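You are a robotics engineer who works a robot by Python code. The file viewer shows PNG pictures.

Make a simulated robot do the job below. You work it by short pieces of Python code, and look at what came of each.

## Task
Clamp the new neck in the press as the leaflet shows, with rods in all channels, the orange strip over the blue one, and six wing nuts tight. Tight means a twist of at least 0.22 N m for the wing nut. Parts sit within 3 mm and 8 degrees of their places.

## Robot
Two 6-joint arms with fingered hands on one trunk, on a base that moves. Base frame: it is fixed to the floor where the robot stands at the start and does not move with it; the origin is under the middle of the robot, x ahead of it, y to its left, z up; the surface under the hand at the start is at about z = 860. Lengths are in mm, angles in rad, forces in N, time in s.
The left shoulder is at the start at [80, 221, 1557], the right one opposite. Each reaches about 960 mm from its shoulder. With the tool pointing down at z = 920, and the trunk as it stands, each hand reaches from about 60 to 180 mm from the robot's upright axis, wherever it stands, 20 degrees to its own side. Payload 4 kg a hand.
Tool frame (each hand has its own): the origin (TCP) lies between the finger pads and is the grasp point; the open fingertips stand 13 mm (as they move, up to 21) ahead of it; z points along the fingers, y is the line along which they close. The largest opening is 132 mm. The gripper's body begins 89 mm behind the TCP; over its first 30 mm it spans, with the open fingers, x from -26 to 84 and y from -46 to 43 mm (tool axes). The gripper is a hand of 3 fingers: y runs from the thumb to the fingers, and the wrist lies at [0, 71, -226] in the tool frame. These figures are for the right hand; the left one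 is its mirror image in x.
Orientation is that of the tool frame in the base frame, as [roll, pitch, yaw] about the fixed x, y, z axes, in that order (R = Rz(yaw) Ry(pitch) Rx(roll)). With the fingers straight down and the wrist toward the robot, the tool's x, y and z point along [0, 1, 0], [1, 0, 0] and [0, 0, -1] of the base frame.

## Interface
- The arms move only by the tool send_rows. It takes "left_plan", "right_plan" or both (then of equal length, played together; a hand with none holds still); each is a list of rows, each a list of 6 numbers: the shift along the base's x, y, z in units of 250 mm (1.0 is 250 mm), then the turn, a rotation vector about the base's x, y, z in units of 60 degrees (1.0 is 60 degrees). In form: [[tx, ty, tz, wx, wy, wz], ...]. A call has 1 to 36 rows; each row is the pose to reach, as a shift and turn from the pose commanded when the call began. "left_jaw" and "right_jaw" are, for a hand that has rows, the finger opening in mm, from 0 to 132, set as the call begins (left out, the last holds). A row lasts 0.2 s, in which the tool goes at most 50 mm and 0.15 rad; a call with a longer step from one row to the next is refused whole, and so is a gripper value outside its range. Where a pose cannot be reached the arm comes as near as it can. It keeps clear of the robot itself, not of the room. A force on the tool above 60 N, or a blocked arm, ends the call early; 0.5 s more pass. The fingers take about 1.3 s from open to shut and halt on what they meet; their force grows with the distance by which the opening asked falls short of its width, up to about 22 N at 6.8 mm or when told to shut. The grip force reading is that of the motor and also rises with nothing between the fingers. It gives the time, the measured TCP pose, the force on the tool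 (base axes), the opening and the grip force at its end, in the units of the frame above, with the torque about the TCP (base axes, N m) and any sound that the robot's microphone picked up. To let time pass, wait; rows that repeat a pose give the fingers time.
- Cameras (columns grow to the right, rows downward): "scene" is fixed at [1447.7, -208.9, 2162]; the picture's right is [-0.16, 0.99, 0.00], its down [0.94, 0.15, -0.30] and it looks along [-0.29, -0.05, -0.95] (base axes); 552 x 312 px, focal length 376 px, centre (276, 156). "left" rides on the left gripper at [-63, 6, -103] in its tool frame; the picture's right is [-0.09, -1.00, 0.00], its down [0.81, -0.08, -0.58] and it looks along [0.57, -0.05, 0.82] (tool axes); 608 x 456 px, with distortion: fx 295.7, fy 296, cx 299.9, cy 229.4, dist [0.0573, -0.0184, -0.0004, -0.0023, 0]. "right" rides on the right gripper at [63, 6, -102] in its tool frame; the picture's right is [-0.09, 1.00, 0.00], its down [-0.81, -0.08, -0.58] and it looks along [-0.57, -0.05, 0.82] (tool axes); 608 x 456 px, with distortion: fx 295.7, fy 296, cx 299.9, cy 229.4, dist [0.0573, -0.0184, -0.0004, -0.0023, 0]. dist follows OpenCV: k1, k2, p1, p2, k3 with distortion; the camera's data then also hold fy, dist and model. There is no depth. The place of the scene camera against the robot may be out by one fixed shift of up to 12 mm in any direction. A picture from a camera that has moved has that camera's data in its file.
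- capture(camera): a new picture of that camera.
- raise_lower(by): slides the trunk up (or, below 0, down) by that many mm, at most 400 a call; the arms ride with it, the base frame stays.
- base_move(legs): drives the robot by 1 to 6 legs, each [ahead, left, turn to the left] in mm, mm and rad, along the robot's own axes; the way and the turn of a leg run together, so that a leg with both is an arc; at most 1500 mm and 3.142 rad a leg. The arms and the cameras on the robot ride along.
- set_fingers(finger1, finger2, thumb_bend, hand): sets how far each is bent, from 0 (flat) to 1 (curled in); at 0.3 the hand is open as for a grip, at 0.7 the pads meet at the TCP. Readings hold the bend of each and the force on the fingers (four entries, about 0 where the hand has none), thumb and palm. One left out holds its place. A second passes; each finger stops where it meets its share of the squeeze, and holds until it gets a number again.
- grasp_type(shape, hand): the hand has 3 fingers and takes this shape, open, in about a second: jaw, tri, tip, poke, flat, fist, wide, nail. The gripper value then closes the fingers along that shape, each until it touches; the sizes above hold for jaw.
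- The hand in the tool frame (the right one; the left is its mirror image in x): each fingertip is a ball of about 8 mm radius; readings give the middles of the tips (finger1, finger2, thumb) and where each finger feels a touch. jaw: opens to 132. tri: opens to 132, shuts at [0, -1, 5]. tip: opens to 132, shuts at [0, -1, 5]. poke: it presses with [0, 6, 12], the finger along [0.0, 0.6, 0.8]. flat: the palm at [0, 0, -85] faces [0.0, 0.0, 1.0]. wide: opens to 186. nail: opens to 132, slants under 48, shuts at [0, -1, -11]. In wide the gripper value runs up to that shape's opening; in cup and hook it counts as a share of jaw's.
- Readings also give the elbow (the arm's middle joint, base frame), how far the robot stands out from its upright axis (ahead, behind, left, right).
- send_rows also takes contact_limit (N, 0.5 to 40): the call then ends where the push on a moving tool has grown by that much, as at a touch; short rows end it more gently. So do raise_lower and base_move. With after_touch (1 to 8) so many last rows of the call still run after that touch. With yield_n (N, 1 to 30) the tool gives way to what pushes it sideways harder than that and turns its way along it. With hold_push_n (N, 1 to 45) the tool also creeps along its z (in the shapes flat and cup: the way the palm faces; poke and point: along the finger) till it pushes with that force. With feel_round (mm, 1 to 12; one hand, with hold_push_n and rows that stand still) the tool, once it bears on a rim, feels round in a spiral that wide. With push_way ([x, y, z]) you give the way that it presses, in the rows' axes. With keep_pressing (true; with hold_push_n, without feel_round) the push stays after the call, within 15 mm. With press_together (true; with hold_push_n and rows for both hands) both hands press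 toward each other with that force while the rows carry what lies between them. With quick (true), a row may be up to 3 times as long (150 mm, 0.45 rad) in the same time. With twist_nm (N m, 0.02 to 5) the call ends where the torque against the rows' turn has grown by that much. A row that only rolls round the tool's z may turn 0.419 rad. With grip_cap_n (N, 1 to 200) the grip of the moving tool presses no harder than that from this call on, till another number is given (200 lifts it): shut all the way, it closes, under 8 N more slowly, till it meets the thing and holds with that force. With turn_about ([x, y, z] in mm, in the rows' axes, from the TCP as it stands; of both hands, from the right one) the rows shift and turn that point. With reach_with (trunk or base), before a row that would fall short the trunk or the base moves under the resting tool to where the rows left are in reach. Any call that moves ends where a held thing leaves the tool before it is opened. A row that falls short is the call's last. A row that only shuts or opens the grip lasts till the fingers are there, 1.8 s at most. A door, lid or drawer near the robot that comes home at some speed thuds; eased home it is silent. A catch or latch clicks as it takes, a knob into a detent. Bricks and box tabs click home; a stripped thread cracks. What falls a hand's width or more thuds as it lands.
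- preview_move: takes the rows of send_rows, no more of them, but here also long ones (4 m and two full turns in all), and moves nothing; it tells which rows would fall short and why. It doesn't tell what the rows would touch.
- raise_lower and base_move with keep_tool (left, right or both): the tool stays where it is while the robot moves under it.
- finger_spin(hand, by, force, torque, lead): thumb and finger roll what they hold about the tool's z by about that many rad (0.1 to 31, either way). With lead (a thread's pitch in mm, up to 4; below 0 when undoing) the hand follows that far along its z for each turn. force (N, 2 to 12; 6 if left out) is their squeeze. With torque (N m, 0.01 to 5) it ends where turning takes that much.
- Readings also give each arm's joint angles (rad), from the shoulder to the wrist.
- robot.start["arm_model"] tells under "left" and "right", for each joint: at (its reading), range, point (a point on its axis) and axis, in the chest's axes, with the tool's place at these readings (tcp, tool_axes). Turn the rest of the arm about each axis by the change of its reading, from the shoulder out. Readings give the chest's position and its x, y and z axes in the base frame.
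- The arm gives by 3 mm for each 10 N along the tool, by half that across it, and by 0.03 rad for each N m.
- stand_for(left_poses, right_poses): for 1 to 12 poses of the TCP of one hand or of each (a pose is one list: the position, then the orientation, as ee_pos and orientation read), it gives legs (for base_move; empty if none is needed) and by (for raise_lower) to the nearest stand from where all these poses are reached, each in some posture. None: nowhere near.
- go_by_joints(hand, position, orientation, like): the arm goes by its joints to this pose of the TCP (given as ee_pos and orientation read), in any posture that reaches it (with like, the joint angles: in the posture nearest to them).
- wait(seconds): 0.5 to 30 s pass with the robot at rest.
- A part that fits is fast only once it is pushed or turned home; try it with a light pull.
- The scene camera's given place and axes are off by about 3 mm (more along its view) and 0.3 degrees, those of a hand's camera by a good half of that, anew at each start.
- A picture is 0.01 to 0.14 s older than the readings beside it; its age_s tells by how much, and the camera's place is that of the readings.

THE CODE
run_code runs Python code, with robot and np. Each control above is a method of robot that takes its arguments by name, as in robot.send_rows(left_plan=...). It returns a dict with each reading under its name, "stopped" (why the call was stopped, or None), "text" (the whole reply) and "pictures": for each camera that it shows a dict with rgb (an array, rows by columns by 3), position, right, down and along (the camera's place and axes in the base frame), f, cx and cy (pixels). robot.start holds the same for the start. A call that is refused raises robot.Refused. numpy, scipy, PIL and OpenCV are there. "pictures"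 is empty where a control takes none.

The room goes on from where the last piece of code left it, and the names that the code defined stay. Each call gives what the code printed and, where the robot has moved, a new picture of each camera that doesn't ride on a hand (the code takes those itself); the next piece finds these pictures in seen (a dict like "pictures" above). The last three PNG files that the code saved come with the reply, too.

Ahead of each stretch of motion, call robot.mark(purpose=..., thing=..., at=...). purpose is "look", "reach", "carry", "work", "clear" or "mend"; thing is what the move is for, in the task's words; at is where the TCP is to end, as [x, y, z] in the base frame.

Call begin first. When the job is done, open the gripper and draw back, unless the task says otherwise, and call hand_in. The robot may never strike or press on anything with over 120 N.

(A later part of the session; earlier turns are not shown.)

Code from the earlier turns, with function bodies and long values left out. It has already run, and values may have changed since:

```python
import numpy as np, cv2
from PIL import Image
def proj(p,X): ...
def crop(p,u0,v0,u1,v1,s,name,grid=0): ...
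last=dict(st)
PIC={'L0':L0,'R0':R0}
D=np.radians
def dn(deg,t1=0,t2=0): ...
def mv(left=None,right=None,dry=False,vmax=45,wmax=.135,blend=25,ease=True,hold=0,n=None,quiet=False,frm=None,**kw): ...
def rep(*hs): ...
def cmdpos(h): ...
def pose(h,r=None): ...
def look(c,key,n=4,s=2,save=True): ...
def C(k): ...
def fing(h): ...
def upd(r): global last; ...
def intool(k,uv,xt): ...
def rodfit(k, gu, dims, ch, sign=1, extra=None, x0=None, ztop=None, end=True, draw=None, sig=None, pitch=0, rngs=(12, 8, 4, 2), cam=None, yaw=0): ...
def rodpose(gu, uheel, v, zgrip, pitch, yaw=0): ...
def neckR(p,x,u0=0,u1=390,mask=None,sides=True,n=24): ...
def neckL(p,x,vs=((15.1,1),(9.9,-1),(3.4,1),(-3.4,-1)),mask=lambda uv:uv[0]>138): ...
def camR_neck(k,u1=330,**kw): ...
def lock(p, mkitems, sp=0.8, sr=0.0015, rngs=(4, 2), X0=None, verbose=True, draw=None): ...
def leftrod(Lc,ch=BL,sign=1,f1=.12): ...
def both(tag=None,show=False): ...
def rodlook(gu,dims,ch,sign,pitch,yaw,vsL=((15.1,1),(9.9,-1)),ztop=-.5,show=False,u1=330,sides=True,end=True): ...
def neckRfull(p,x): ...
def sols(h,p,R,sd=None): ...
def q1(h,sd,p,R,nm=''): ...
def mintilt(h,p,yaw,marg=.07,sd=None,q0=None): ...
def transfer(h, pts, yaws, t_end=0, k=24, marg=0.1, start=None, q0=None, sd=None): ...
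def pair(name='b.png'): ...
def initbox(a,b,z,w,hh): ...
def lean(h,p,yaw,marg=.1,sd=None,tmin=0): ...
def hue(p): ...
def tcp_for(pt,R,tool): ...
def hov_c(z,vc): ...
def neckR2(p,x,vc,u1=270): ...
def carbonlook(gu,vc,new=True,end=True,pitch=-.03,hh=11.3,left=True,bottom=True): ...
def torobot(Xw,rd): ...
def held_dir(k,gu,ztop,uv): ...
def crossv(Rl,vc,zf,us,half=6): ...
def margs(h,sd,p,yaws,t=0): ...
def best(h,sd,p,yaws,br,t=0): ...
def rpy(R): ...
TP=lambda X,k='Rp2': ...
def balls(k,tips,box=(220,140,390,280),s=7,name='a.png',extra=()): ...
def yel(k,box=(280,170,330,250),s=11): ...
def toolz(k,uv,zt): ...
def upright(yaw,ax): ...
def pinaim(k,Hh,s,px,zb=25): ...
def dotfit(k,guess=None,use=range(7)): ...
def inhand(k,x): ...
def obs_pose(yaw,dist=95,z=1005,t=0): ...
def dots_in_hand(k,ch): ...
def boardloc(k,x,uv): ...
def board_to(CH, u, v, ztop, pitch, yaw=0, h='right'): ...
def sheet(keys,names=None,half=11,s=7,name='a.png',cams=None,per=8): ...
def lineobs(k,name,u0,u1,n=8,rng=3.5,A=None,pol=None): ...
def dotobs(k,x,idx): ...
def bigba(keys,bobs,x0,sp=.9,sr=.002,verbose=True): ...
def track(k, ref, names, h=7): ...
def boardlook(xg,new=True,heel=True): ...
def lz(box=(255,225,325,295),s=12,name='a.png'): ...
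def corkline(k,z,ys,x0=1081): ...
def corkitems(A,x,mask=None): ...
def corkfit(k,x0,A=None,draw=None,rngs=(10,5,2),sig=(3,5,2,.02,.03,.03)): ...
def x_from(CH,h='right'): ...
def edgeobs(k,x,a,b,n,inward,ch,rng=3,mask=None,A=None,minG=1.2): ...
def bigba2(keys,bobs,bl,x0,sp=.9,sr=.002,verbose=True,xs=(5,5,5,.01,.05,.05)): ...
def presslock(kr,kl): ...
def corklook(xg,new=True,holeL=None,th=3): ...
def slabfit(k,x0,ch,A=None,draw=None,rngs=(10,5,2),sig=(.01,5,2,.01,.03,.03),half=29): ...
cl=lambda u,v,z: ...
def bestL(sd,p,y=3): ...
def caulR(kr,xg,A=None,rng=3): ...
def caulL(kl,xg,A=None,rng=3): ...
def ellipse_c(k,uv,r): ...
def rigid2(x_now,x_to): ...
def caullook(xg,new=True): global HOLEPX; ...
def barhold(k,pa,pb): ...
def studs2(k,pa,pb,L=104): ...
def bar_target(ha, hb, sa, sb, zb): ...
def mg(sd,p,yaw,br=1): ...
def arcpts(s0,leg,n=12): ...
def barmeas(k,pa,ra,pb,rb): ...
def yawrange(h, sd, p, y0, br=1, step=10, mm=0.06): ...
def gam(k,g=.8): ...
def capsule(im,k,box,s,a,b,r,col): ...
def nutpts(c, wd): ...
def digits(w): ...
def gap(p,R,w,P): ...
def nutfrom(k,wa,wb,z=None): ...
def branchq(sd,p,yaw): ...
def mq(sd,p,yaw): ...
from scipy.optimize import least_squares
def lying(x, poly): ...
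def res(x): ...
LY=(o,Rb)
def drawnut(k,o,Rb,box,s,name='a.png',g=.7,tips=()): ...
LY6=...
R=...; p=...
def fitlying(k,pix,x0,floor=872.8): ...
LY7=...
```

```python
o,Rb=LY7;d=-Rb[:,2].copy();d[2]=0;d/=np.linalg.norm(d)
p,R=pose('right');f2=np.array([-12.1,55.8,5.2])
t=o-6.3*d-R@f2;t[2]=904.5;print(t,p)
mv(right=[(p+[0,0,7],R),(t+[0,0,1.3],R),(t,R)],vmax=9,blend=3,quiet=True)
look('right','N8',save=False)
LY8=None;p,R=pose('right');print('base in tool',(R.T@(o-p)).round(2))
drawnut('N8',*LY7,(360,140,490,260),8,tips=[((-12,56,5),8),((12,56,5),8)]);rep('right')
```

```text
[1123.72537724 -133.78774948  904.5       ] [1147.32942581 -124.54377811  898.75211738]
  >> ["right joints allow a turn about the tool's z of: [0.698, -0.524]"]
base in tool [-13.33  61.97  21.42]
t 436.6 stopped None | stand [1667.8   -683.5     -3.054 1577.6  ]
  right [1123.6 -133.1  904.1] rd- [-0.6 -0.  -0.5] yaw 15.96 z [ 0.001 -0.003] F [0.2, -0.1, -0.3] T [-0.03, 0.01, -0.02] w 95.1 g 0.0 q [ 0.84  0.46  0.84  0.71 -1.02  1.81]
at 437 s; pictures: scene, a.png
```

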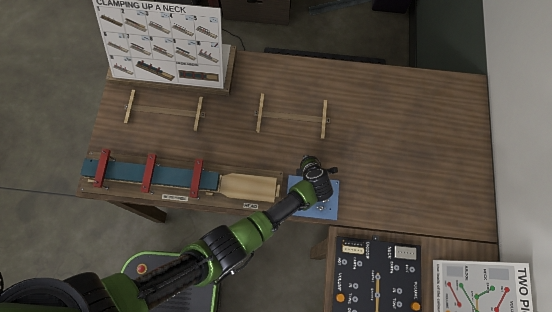

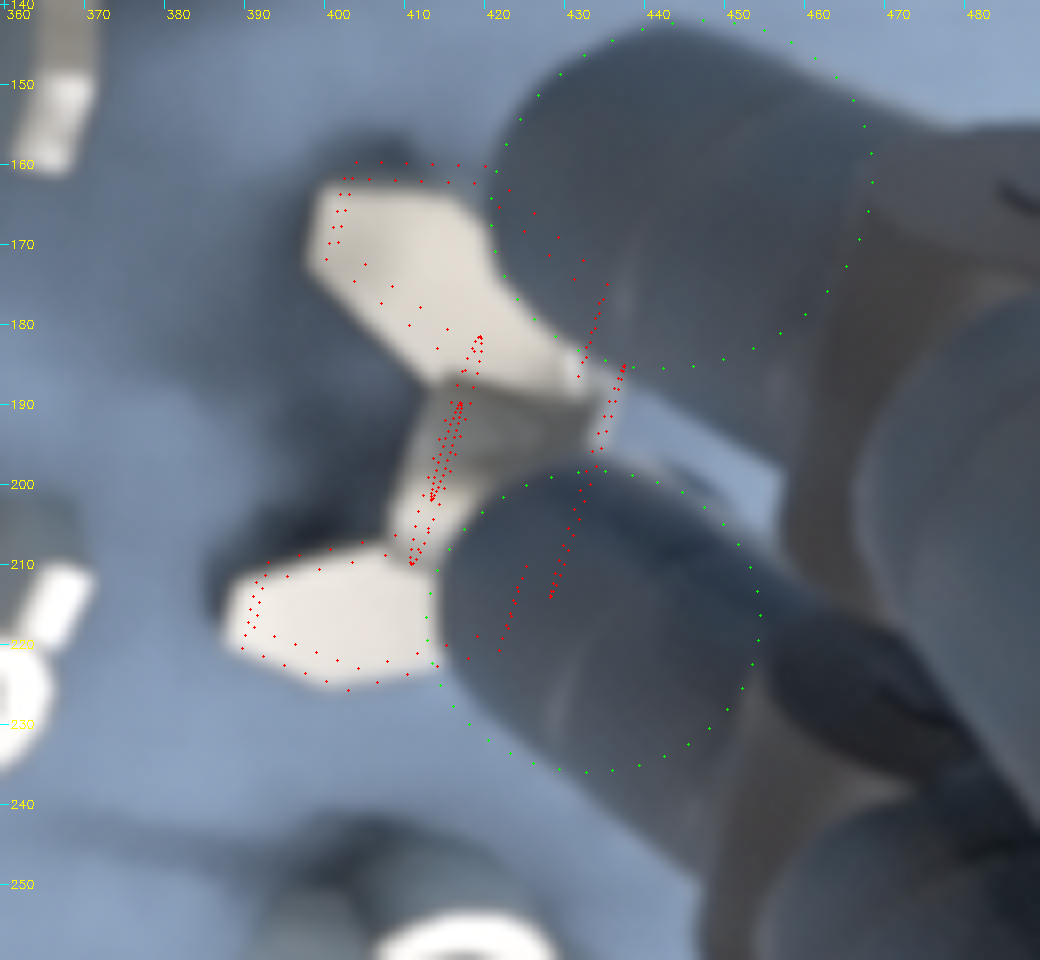

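```python
p,R=pose('right');t=p-R[:,0]*1.2-R[:,1]*1.1
r=mv(right=[(t-[0,0,1],R),(np.array([t[0],t[1],898.5]),R)],vmax=2.5,blend=1,contact_limit=1.2);fing('right')
look('right','N9',save=False)
i1=drawnut('N9',*LY7,(370,140,480,260),6,None,tips=[((-12,56,5),8),((12,56,5),8)])
tc=last.get('right_touch')
if tc and tc[1] and last['right_finger forces'][1]>.3:
    p,R=pose('right')
    r=mv(right=[(p+d*8.5,R)],n=5,ease=False,hold_push_n=1.2);fing('right')
    look('right','N10',save=False)
    i1=np.hstack([i1,drawnut('N10',*LY7,(370,140,480,260),6,None,tips=[((-12,56,5),8),((12,56,5),8)])])
Image.fromarray(i1).save('a.png')
```

```text
plan right n 4 minmarg 0.77 maxdq 0.01 elbowz 1258 err 0.0 q end [ 0.84  0.47  0.81  0.71 -1.01  1.8 ] elbow [1421. -331. 1260.]
  >> ["right joints allow a turn about the tool's z of: [0.698, -0.524]", "stopped in row 3 (right hand): the force on the tool changed by as much as was asked; the commanded pose now lies on the row's line, as far along as the tool got"]
t 437.8 stopped stopped in row 3 (right hand): the force on the tool changed by as much as was asked; the commanded pose now lies on the row's line, as far along as the tool got | stand [1667.9   -683.6     -3.054 1577.6  ]
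  right [1123.4 -134.1  902.7] rd- [-0.3 -0.3 -0.3] yaw 15.97 z [ 0.004 -0.002] F [-0.8, -0.1, 1.4] T [0.03, -0.1, 0.01] w 96.0 g 0.1 q [ 0.84  0.46  0.83  0.7  -1.02  1.82]
  tips [[12.2, 56.0, 4.5], [-12.5, 56.5, 4.7], [0.3, -57.5, 3.9]] ff [0.1, 2.0, 0.1, 0.0, 0.1, 0.0] touch [None, [-11.5, 58.5, 12.6], None]
  plan right n 5 minmarg 0.80 maxdq 0.01 elbowz 1255 err 0.0 q end [ 0.86  0.44  0.86  0.7  -1.04  1.81] elbow [1429. -335. 1255.]
  >> ["right joints allow a turn about the tool's z of: [0.873, -0.698]"]
t 439.4 stopped None | stand [1668.    -683.6     -3.054 1577.6  ]
  right [1131.3 -133.2  901.5] rd- [ 0.6 -0.  -0.2] yaw 15.93 z [ 0.001 -0.003] F [-1.0, -0.1, 0.5] T [0.01, -0.02, 0.03] w 95.2 g 0.1 q [ 0.86  0.44  0.86  0.71 -1.03  1.81]
  tips [[12.2, 56.0, 4.5], [-12.2, 56.5, 4.5], [0.3, -57.5, 3.9]] ff [0.0, 0.0, 0.0, 0.0, 0.0, 0.0] touch None
at 439 s; pictures: scene, a.png
```

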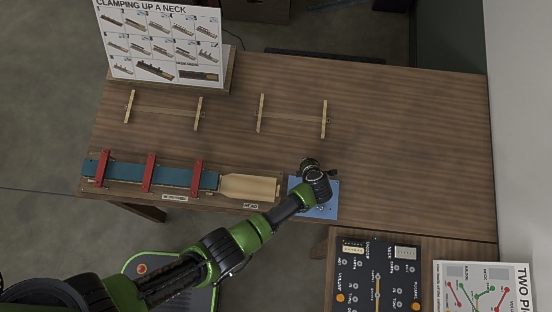

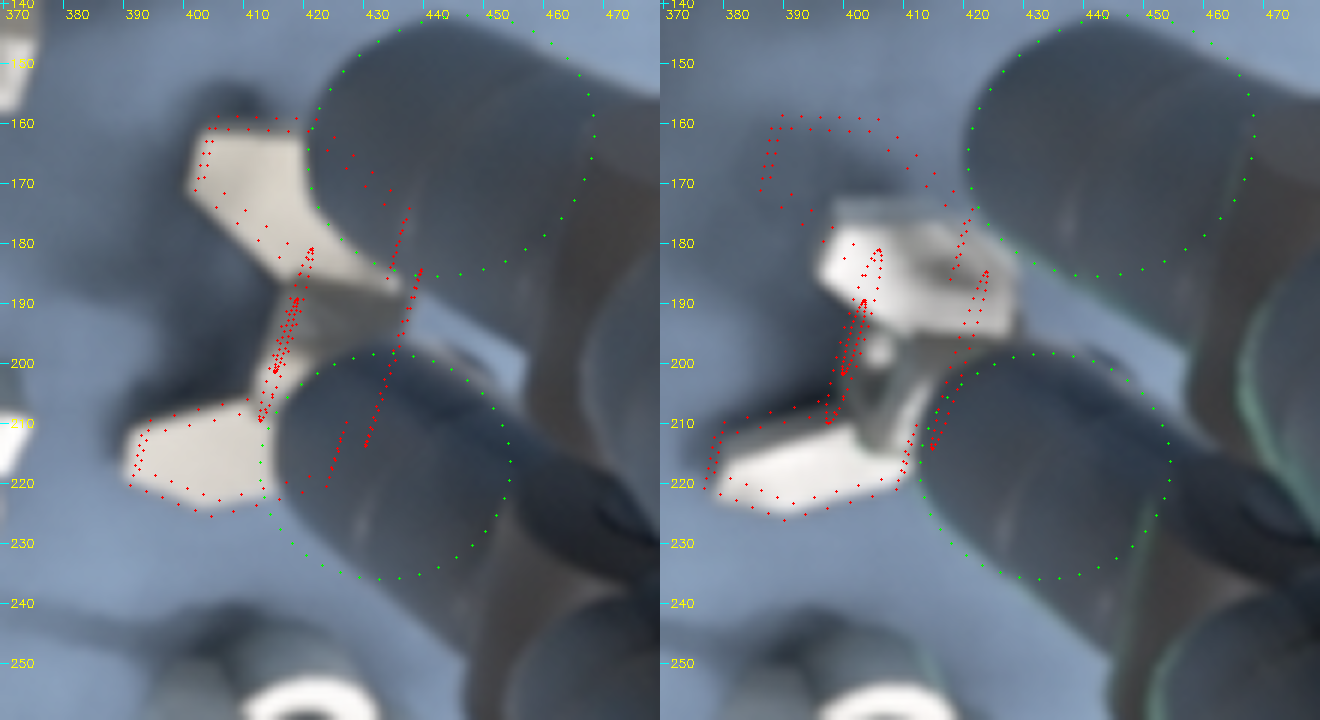

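```python
crop(gam('N10',.9),370,160,440,235,14,'b.png',5)
LY10=fitlying('N10',[(398.5,177.5),(414,177),(427,187),(395.5,186),(378.5,222),(390,225),(409,220),(381,215.5)],[1187,-127,880,D(186),-.35,0])
p,R=PIC['N10']['ee'];print('base in tool',(R.T@(LY10[0]-p)).round(2))
drawnut('N10',*LY10,(370,160,440,235),14,g=.9);
```

```text
[1190.4  -131.56  879.56] [186.5 -18.7  -1.7] 1.67
base in tool [-14.59  57.3   21.98]
at 439 s; pictures: b.png, a.png
```

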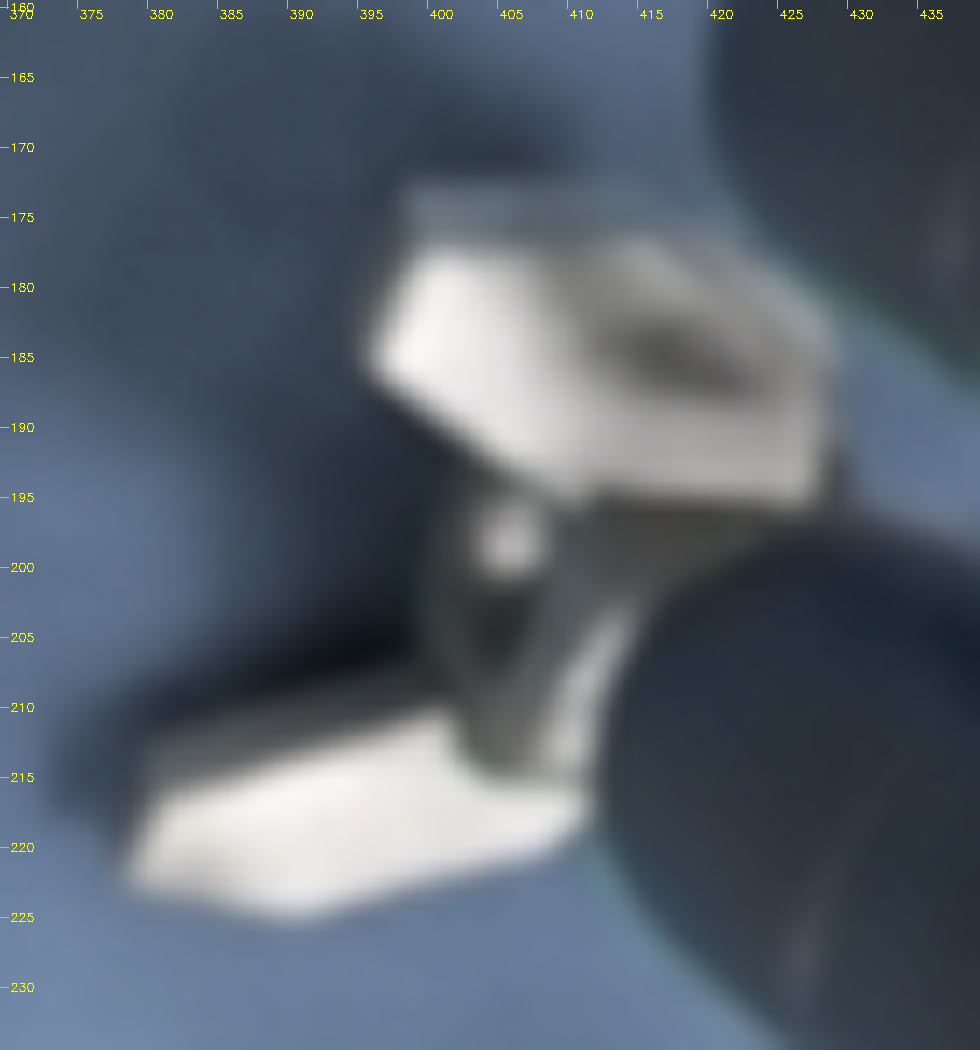

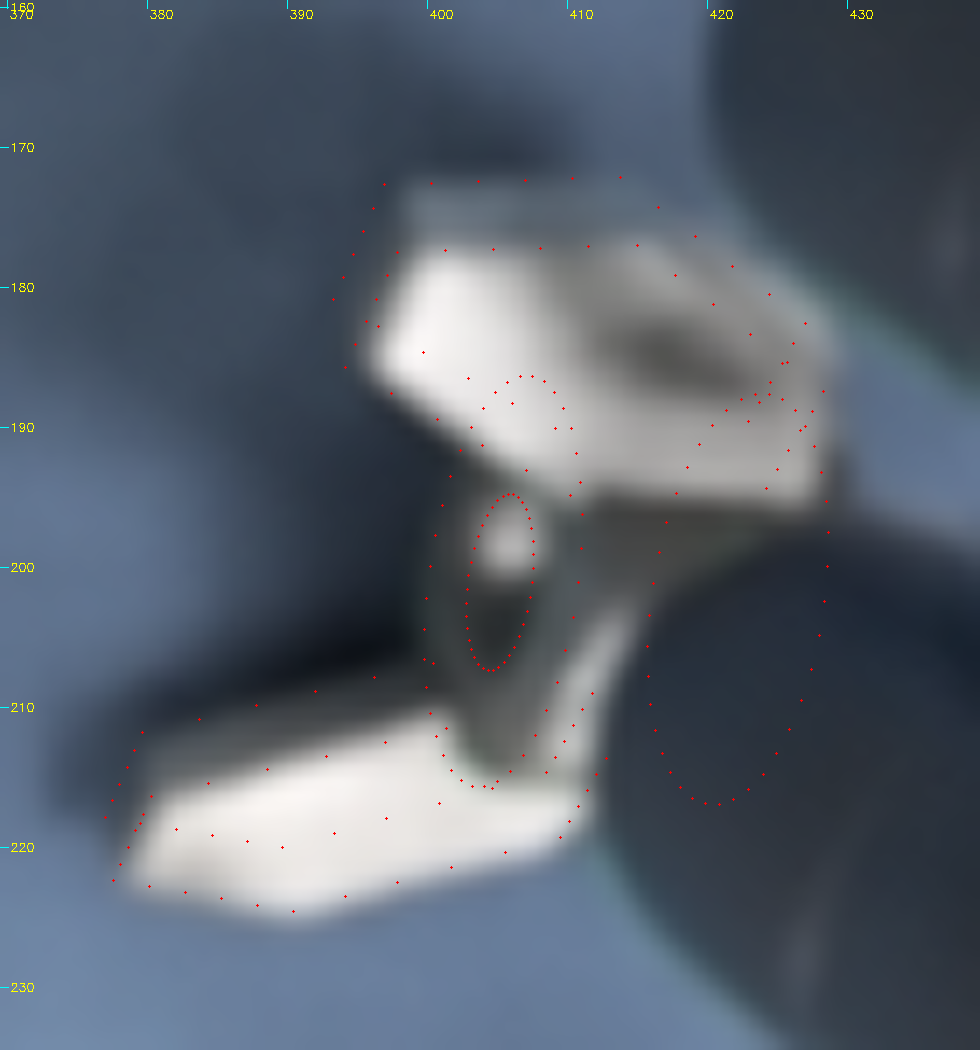

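```python
o,Rb=LY10;d=-Rb[:,2].copy();d[2]=0;d/=np.linalg.norm(d)
R_=dn(np.degrees(np.arctan2(d[1],d[0])));f2=np.array([-12.0,70,5.5])
t=o-3.0*d-R_@f2;t[2]=904
mv(right=[(t,R_)],right_jaw=124,n=4,hold=1);fing('right')
look('right','N11',save=False)
p,R=pose('right');print('base in tool',(R.T@(o-p)).round(2))
drawnut('N11',*LY10,(395,140,515,250),9,tips=[(last['right_fingertips'][1],8),(last['right_fingertips'][0],8)]);
```

```text
plan right n 5 minmarg 0.81 maxdq 0.05 elbowz 1255 err 0.0 q end [ 0.83  0.46  0.85  0.66 -0.91  1.98] elbow [1422. -336. 1257.]
  >> ["right joints allow a turn about the tool's z of: [0.698, -0.698]"]
t 440.9 stopped None | stand [1667.8   -683.5     -3.054 1577.6  ]
  right [1116.8 -128.3  905.3] rd- [-0.3  0.8 -0.3] yaw 6.69 z [-0.001 -0.004] F [0.4, 0.2, 0.0] T [-0.02, 0.01, 0.0] w 124.9 g 0.1 q [ 0.83  0.46  0.85  0.66 -0.92  1.98]
  tips [[11.0, 70.8, 4.9], [-11.5, 70.1, 4.4], [-0.5, -70.7, 3.9]] ff [0.1, 0.0, 0.0, 0.0, 0.0, 0.0] touch None
base in tool [-11.76  72.8   25.67]
at 441 s; pictures: scene, a.png
```

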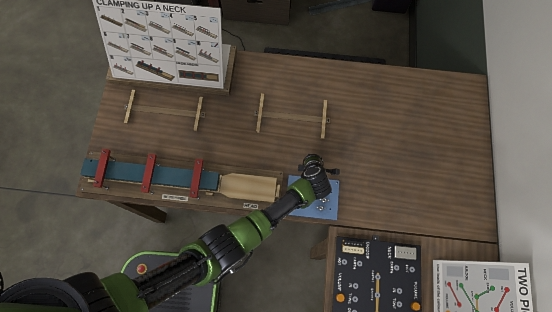

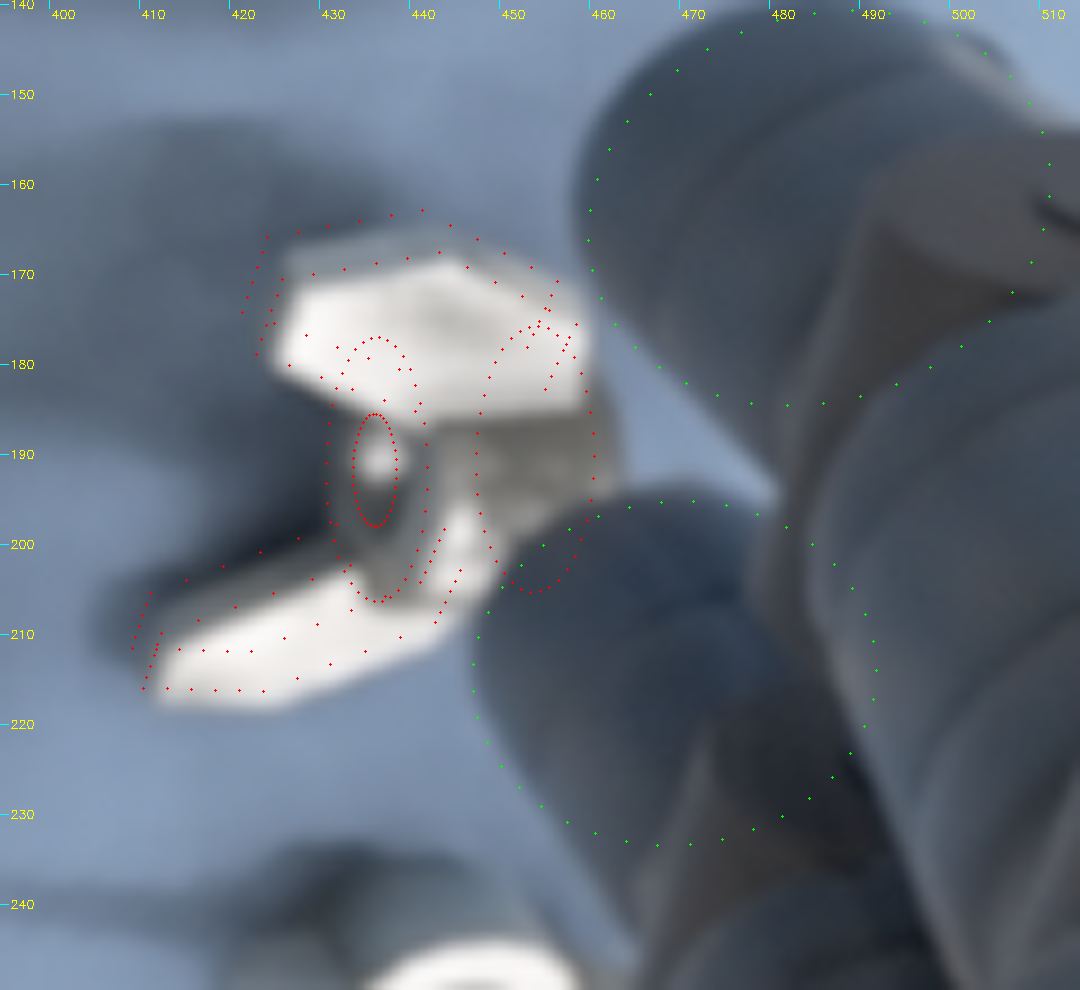

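```python
p,R=pose('right');t=p+R[:,1]*0.3-R[:,0]*.2
r=mv(right=[(t-[0,0,2],R),(np.array([t[0],t[1],897.0]),R)],vmax=2.5,blend=1,contact_limit=1.5);fing('right')
look('right','N12',save=False)
p,R=pose('right');print('base in tool',(R.T@(o-p)).round(2),cmdpos('right'))
drawnut('N12',*LY10,(395,140,515,250),9,tips=[(last['right_fingertips'][1],8),(last['right_fingertips'][0],8)]);
```

```text
plan right n 5 minmarg 0.77 maxdq 0.01 elbowz 1257 err 0.0 q end [ 0.83  0.47  0.81  0.68 -0.9   1.95] elbow [1420. -333. 1259.]
  >> ["right joints allow a turn about the tool's z of: [0.698, -0.524]", "stopped in row 5 (right hand): the force on the tool changed by as much as was asked; the commanded pose now lies on the row's line, as far along as the tool got"]
t 442.6 stopped stopped in row 5 (right hand): the force on the tool changed by as much as was asked; the commanded pose now lies on the row's line, as far along as the tool got | stand [1667.9   -683.6     -3.054 1577.6  ]
  right [1117.  -128.3  898.7] rd- [ 0.   0.7 -0.7] yaw 6.72 z [ 0.001 -0.005] F [-0.5, 0.0, 1.5] T [0.0, -0.04, -0.03] w 124.4 g 0.0 q [ 0.83  0.47  0.81  0.67 -0.9   1.96]
  tips [[11.0, 70.8, 4.9], [-11.9, 70.9, 5.1], [-0.5, -70.7, 3.9]] ff [0.0, 0.9, 0.0, 0.0, 0.0, 0.1] touch [None, [-11.6, 70.6, 12.5], None]
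base in tool [-11.69  72.54  19.17] [1116.64635143 -127.40794475  899.16960776]
at 443 s; pictures: scene, a.png
```

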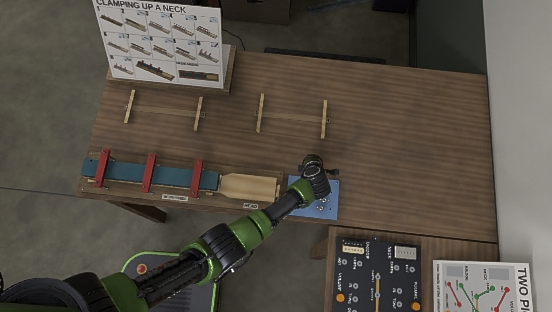

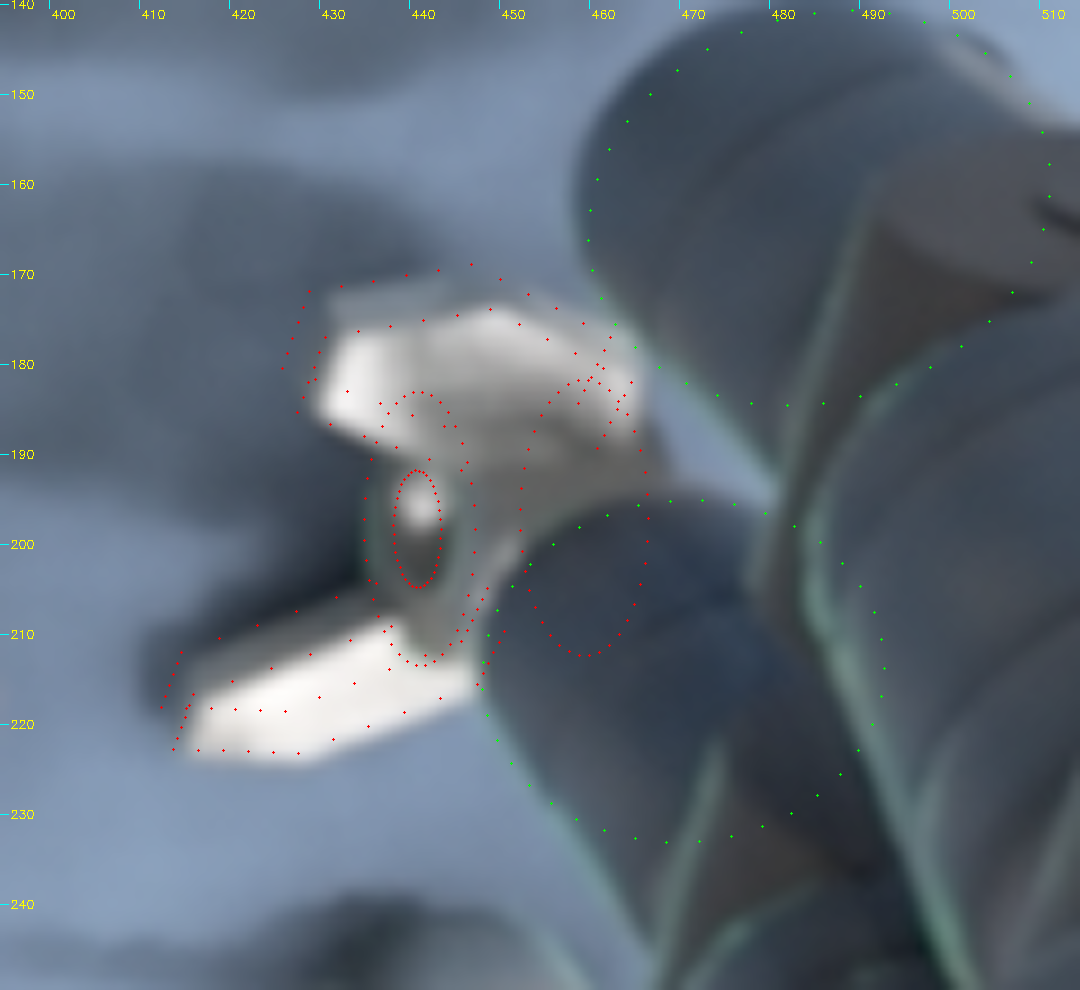

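```python
rows=[list(np.r_[(d*s_+[0,0,z_])/250,0,0,0]) for s_,z_ in[(14,-0.1),(30,0),(36,4),(38,18),(38,24)]]
print(robot.preview_move(right_plan=rows)['text'])
r=upd(robot.send_rows(right_plan=rows));rep('right');print(r['stopped'],[l for l in r['text'].split('\n') if 'sound' in l or 'hear' in l])
look('right','N13',save=True)
```

```text
every row is in reach
right fingertips at the last pose, as now bent (base frame): [[1223.0, -104.0, 918.0], [1227.0, -127.0, 918.0], [1084.0, -132.0, 919.0]]
t 444.2 stopped None | stand [1668.2   -683.7     -3.054 1577.6  ]
  right [1155.2 -124.2  922.8] rd- [-0.   0.5 -0.4] yaw 6.72 z [-0.002 -0.003] F [-0.5, -0.3, -0.1] T [0.03, 0.01, 0.0] w 124.2 g 0.0 q [ 0.89  0.34  1.08  0.64 -1.05  2.  ]
None []
at 444 s; pictures: scene, N13.png
```

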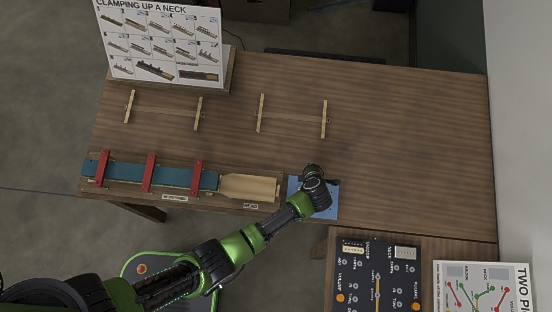

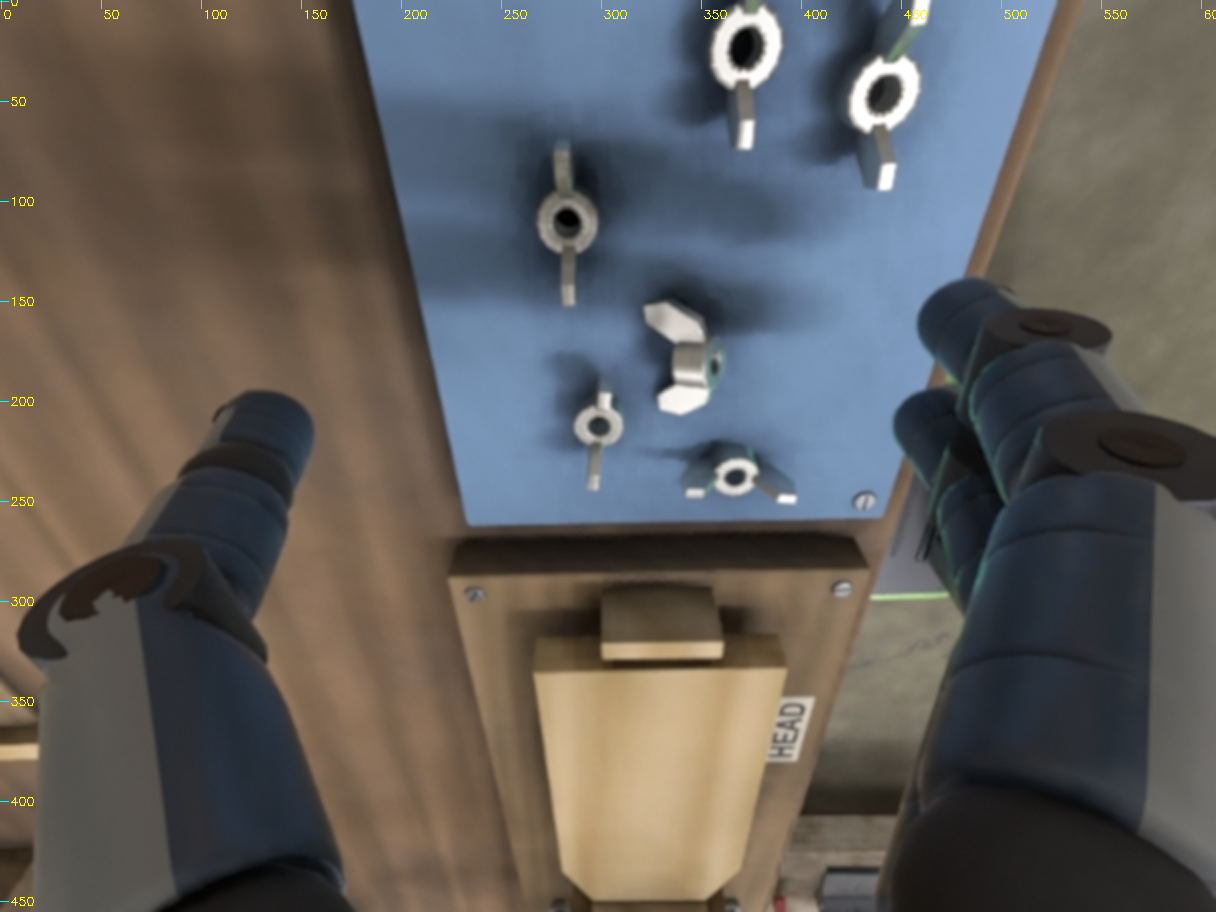

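```python
look('right','N13',n=10,save=False)
crop(gam('N13',.9),310,140,375,215,14,'b.png',5)
```

```text
at 444 s; pictures: b.png
```

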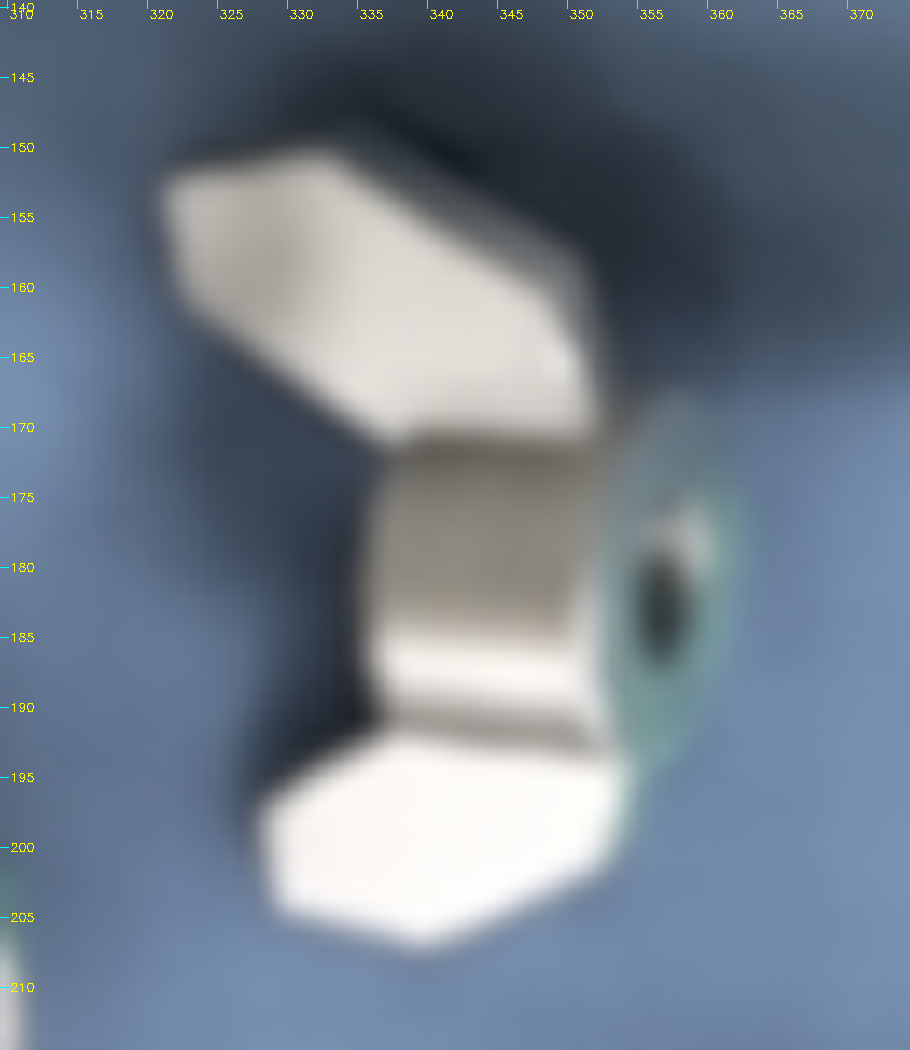

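```python
LY13=fitlying('N13',[(321.2,152),(332.7,150.3),(348.7,161),(322.6,161.3),(329.4,204.6),(340,207.3),(352.7,201.3),(328,197.3)],[1186,-130,883,D(195),0,-.5])
drawnut('N13',*LY13,(310,140,375,215),14,g=.9);
```

```text
[1184.3  -130.16  883.14] [192.8   0.8 -31.6] 0.52
at 444 s; pictures: a.png
```

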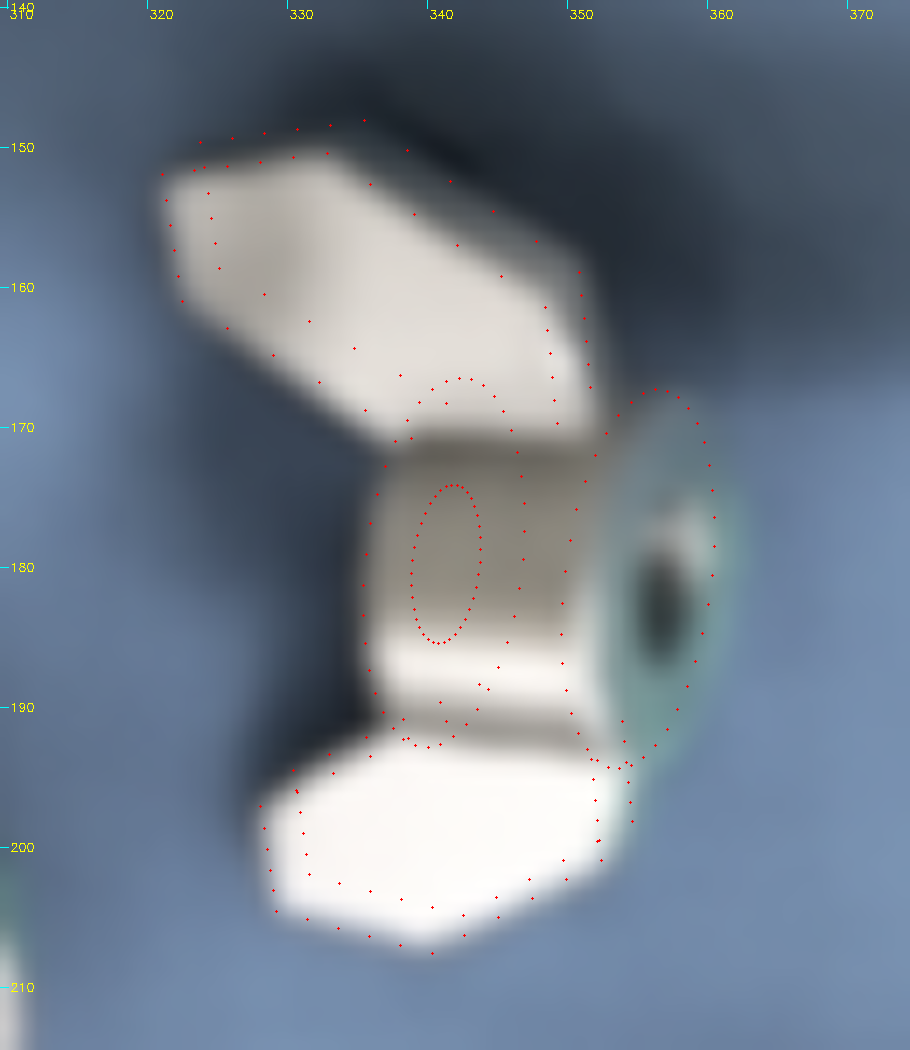

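```python
o,Rb=LY13;d=-Rb[:,2].copy();d[2]=0;d/=np.linalg.norm(d)
R_=dn(np.degrees(np.arctan2(d[1],d[0])));f2=np.array([-12.0,70.6,5.0])
t=o-5.5*d-R_@f2;t[2]=906
mv(right=[(t+[0,0,6],R_),(t,R_)],vmax=16,blend=5,hold=1)
look('right','N14',save=False)
p,R=pose('right');print('base in tool',(R.T@(o-p)).round(2))
drawnut('N14',*LY13,(395,140,515,250),9,tips=[(f2,8)]);
```

```text
plan right n 6 minmarg 0.77 maxdq 0.08 elbowz 1240 err 0.0 q end [ 0.82  0.49  0.8   0.69 -0.96  1.88] elbow [1413. -331. 1264.]
  >> ["right joints allow a turn about the tool's z of: [0.698, -0.524]"]
t 445.7 stopped None | stand [1667.8   -683.6     -3.054 1577.6  ]
  right [1106.3 -134.8  906.4] rd- [ 0.4 -0.2  0.3] yaw 12.48 z [0.003 0.   ] F [0.4, -0.6, -0.8] T [0.01, -0.01, 0.0] w 124.2 g 0.1 q [ 0.82  0.49  0.8   0.69 -0.96  1.88]
base in tool [-12.3   77.05  23.52]
at 446 s; pictures: scene, a.png
```

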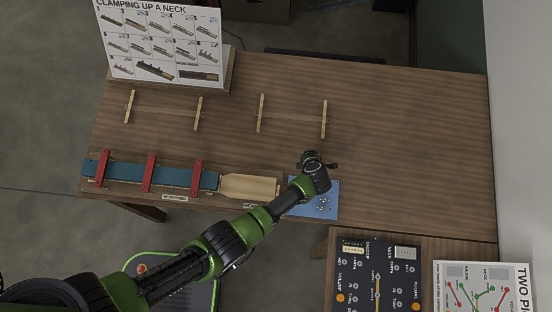

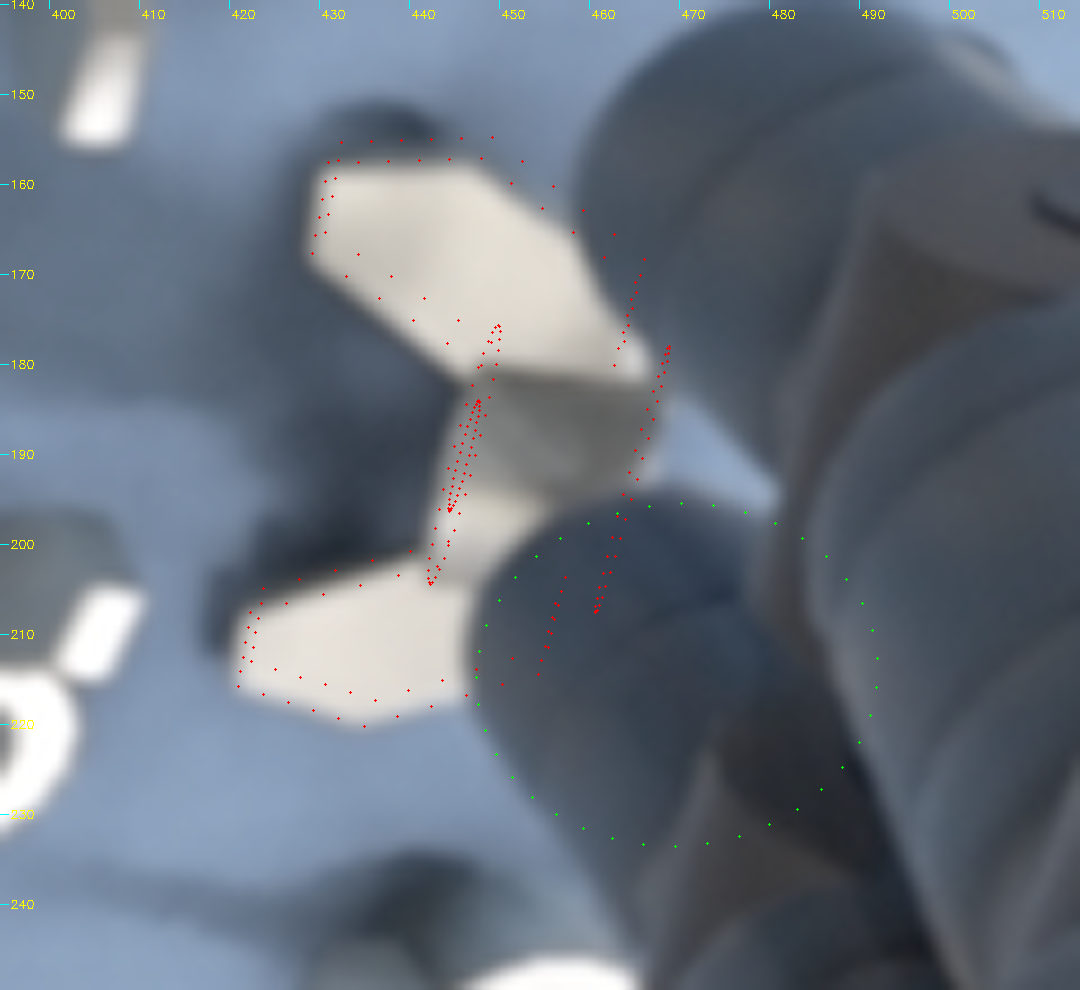

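```python
p,R=pose('right');t=p+R[:,1]*0.7-R[:,0]*.3
r=mv(right=[(t-[0,0,1.5],R),(np.array([t[0],t[1],899.0]),R)],vmax=2.5,blend=1,contact_limit=1.5);fing('right')
look('right','N15',save=False)
i1=drawnut('N15',*LY13,(405,140,505,250),6,None,tips=[(f2,8)])
if last['right_finger forces'][1]>.3 or r['stopped']:
    p,R=pose('right')
    r=mv(right=[(p+d*9.0-[0,0,2.0],R)],n=6,ease=False,hold_push_n=2.5);fing('right')
    look('right','N16',save=False)
    i1=np.hstack([i1,drawnut('N16',*LY13,(405,140,505,250),6,None,tips=[(f2,8)])])
    crop(gam('N16',.9),405,155,480,235,13,'b.png',5)
Image.fromarray(i1).save('a.png')
```

```text
plan right n 5 minmarg 0.72 maxdq 0.01 elbowz 1264 err 0.0 q end [ 0.81  0.5   0.76  0.7  -0.93  1.86] elbow [1409. -328. 1267.]
  >> ["right joints allow a turn about the tool's z of: [0.698, -0.524]", "stopped in row 5 (right hand): the force on the tool changed by as much as was asked; the commanded pose now lies on the row's line, as far along as the tool got"]
t 447.4 stopped stopped in row 5 (right hand): the force on the tool changed by as much as was asked; the commanded pose now lies on the row's line, as far along as the tool got | stand [1667.7   -683.6     -3.054 1577.6  ]
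  right [1107.1 -134.9  900.9] rd- [ 0.4 -0.  -0.1] yaw 12.50 z [0.004 0.002] F [-0.9, 0.3, 0.9] T [0.0, -0.06, 0.02] w 124.5 g 0.1 q [ 0.82  0.5   0.77  0.7  -0.94  1.87]
  tips [[11.0, 70.8, 4.9], [-11.7, 69.8, 5.2], [-0.5, -70.7, 3.9]] ff [0.0, 0.8, 0.1, 0.0, 0.0, 0.1] touch [None, [-11.8, 73.6, 11.3], None]
  plan right n 6 minmarg 0.74 maxdq 0.01 elbowz 1262 err 0.0 q end [ 0.83  0.48  0.8   0.7  -0.96  1.86] elbow [1417. -331. 1262.]
  >> ["right joints allow a turn about the tool's z of: [0.698, -0.524]"]
t 449.0 stopped None | stand [1668.    -683.9     -3.054 1577.6  ]
  right [1116.1 -134.2  898.8] rd- [-0.6  0.4  0.1] yaw 12.48 z [ 0.006 -0.   ] F [-0.2, -0.2, 3.0] T [0.0, -0.12, -0.01] w 123.3 g 0.1 q [ 0.83  0.48  0.79  0.7  -0.96  1.86]
  tips [[11.0, 70.8, 4.9], [-12.7, 69.2, 4.9], [-0.5, -70.7, 3.9]] ff [0.1, 1.9, 0.0, 0.1, 0.0, 0.0] touch [None, [-12.6, 69.9, 10.8], None]
at 449 s; pictures: scene, b.png, a.png
```

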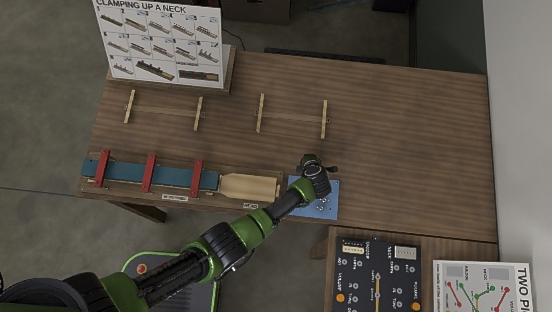

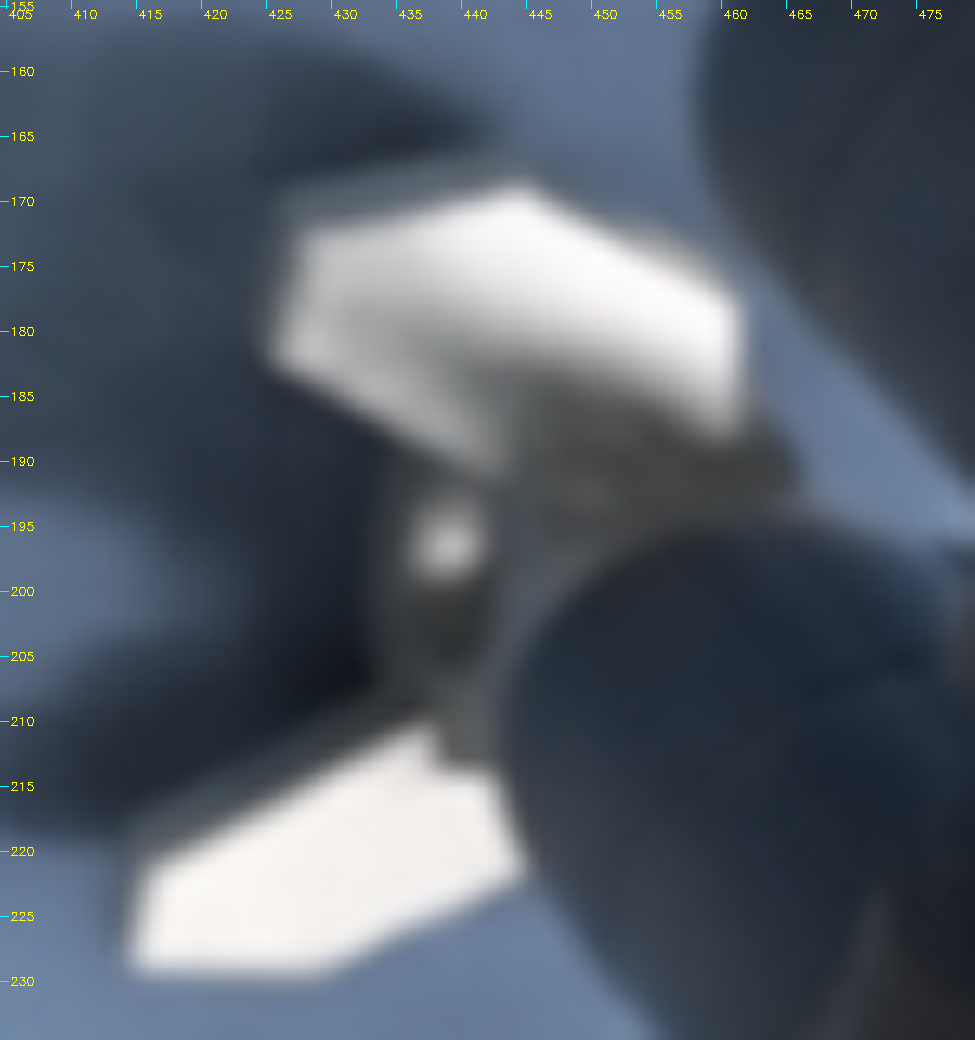

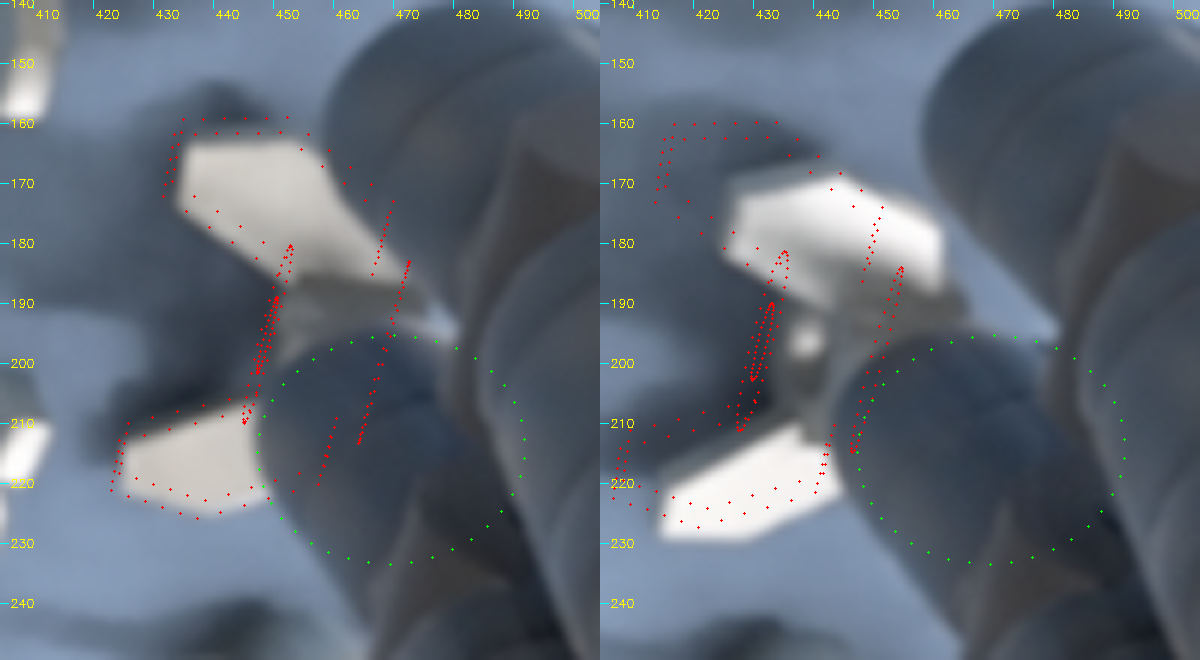

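```python
LY16=fitlying('N16',[(428.2,172.3),(444.7,168.8),(461.5,177.5),(425.6,182.3),(414.6,229.2),(429.5,229.2),(445,221.5),(416,221.5)],[1190,-130,880,D(192),-.1,0])
p,R=PIC['N16']['ee'];print('base in tool',(R.T@(LY16[0]-p)).round(2))
drawnut('N16',*LY16,(405,155,500,240),11,g=.8,tips=[((-12.2,68.6,5),8)]);
```

```text
[1188.93 -130.81  879.53] [191.2  -4.7   2.3] 2.23
base in tool [-12.38  71.76  19.74]
at 449 s; pictures: a.png
```

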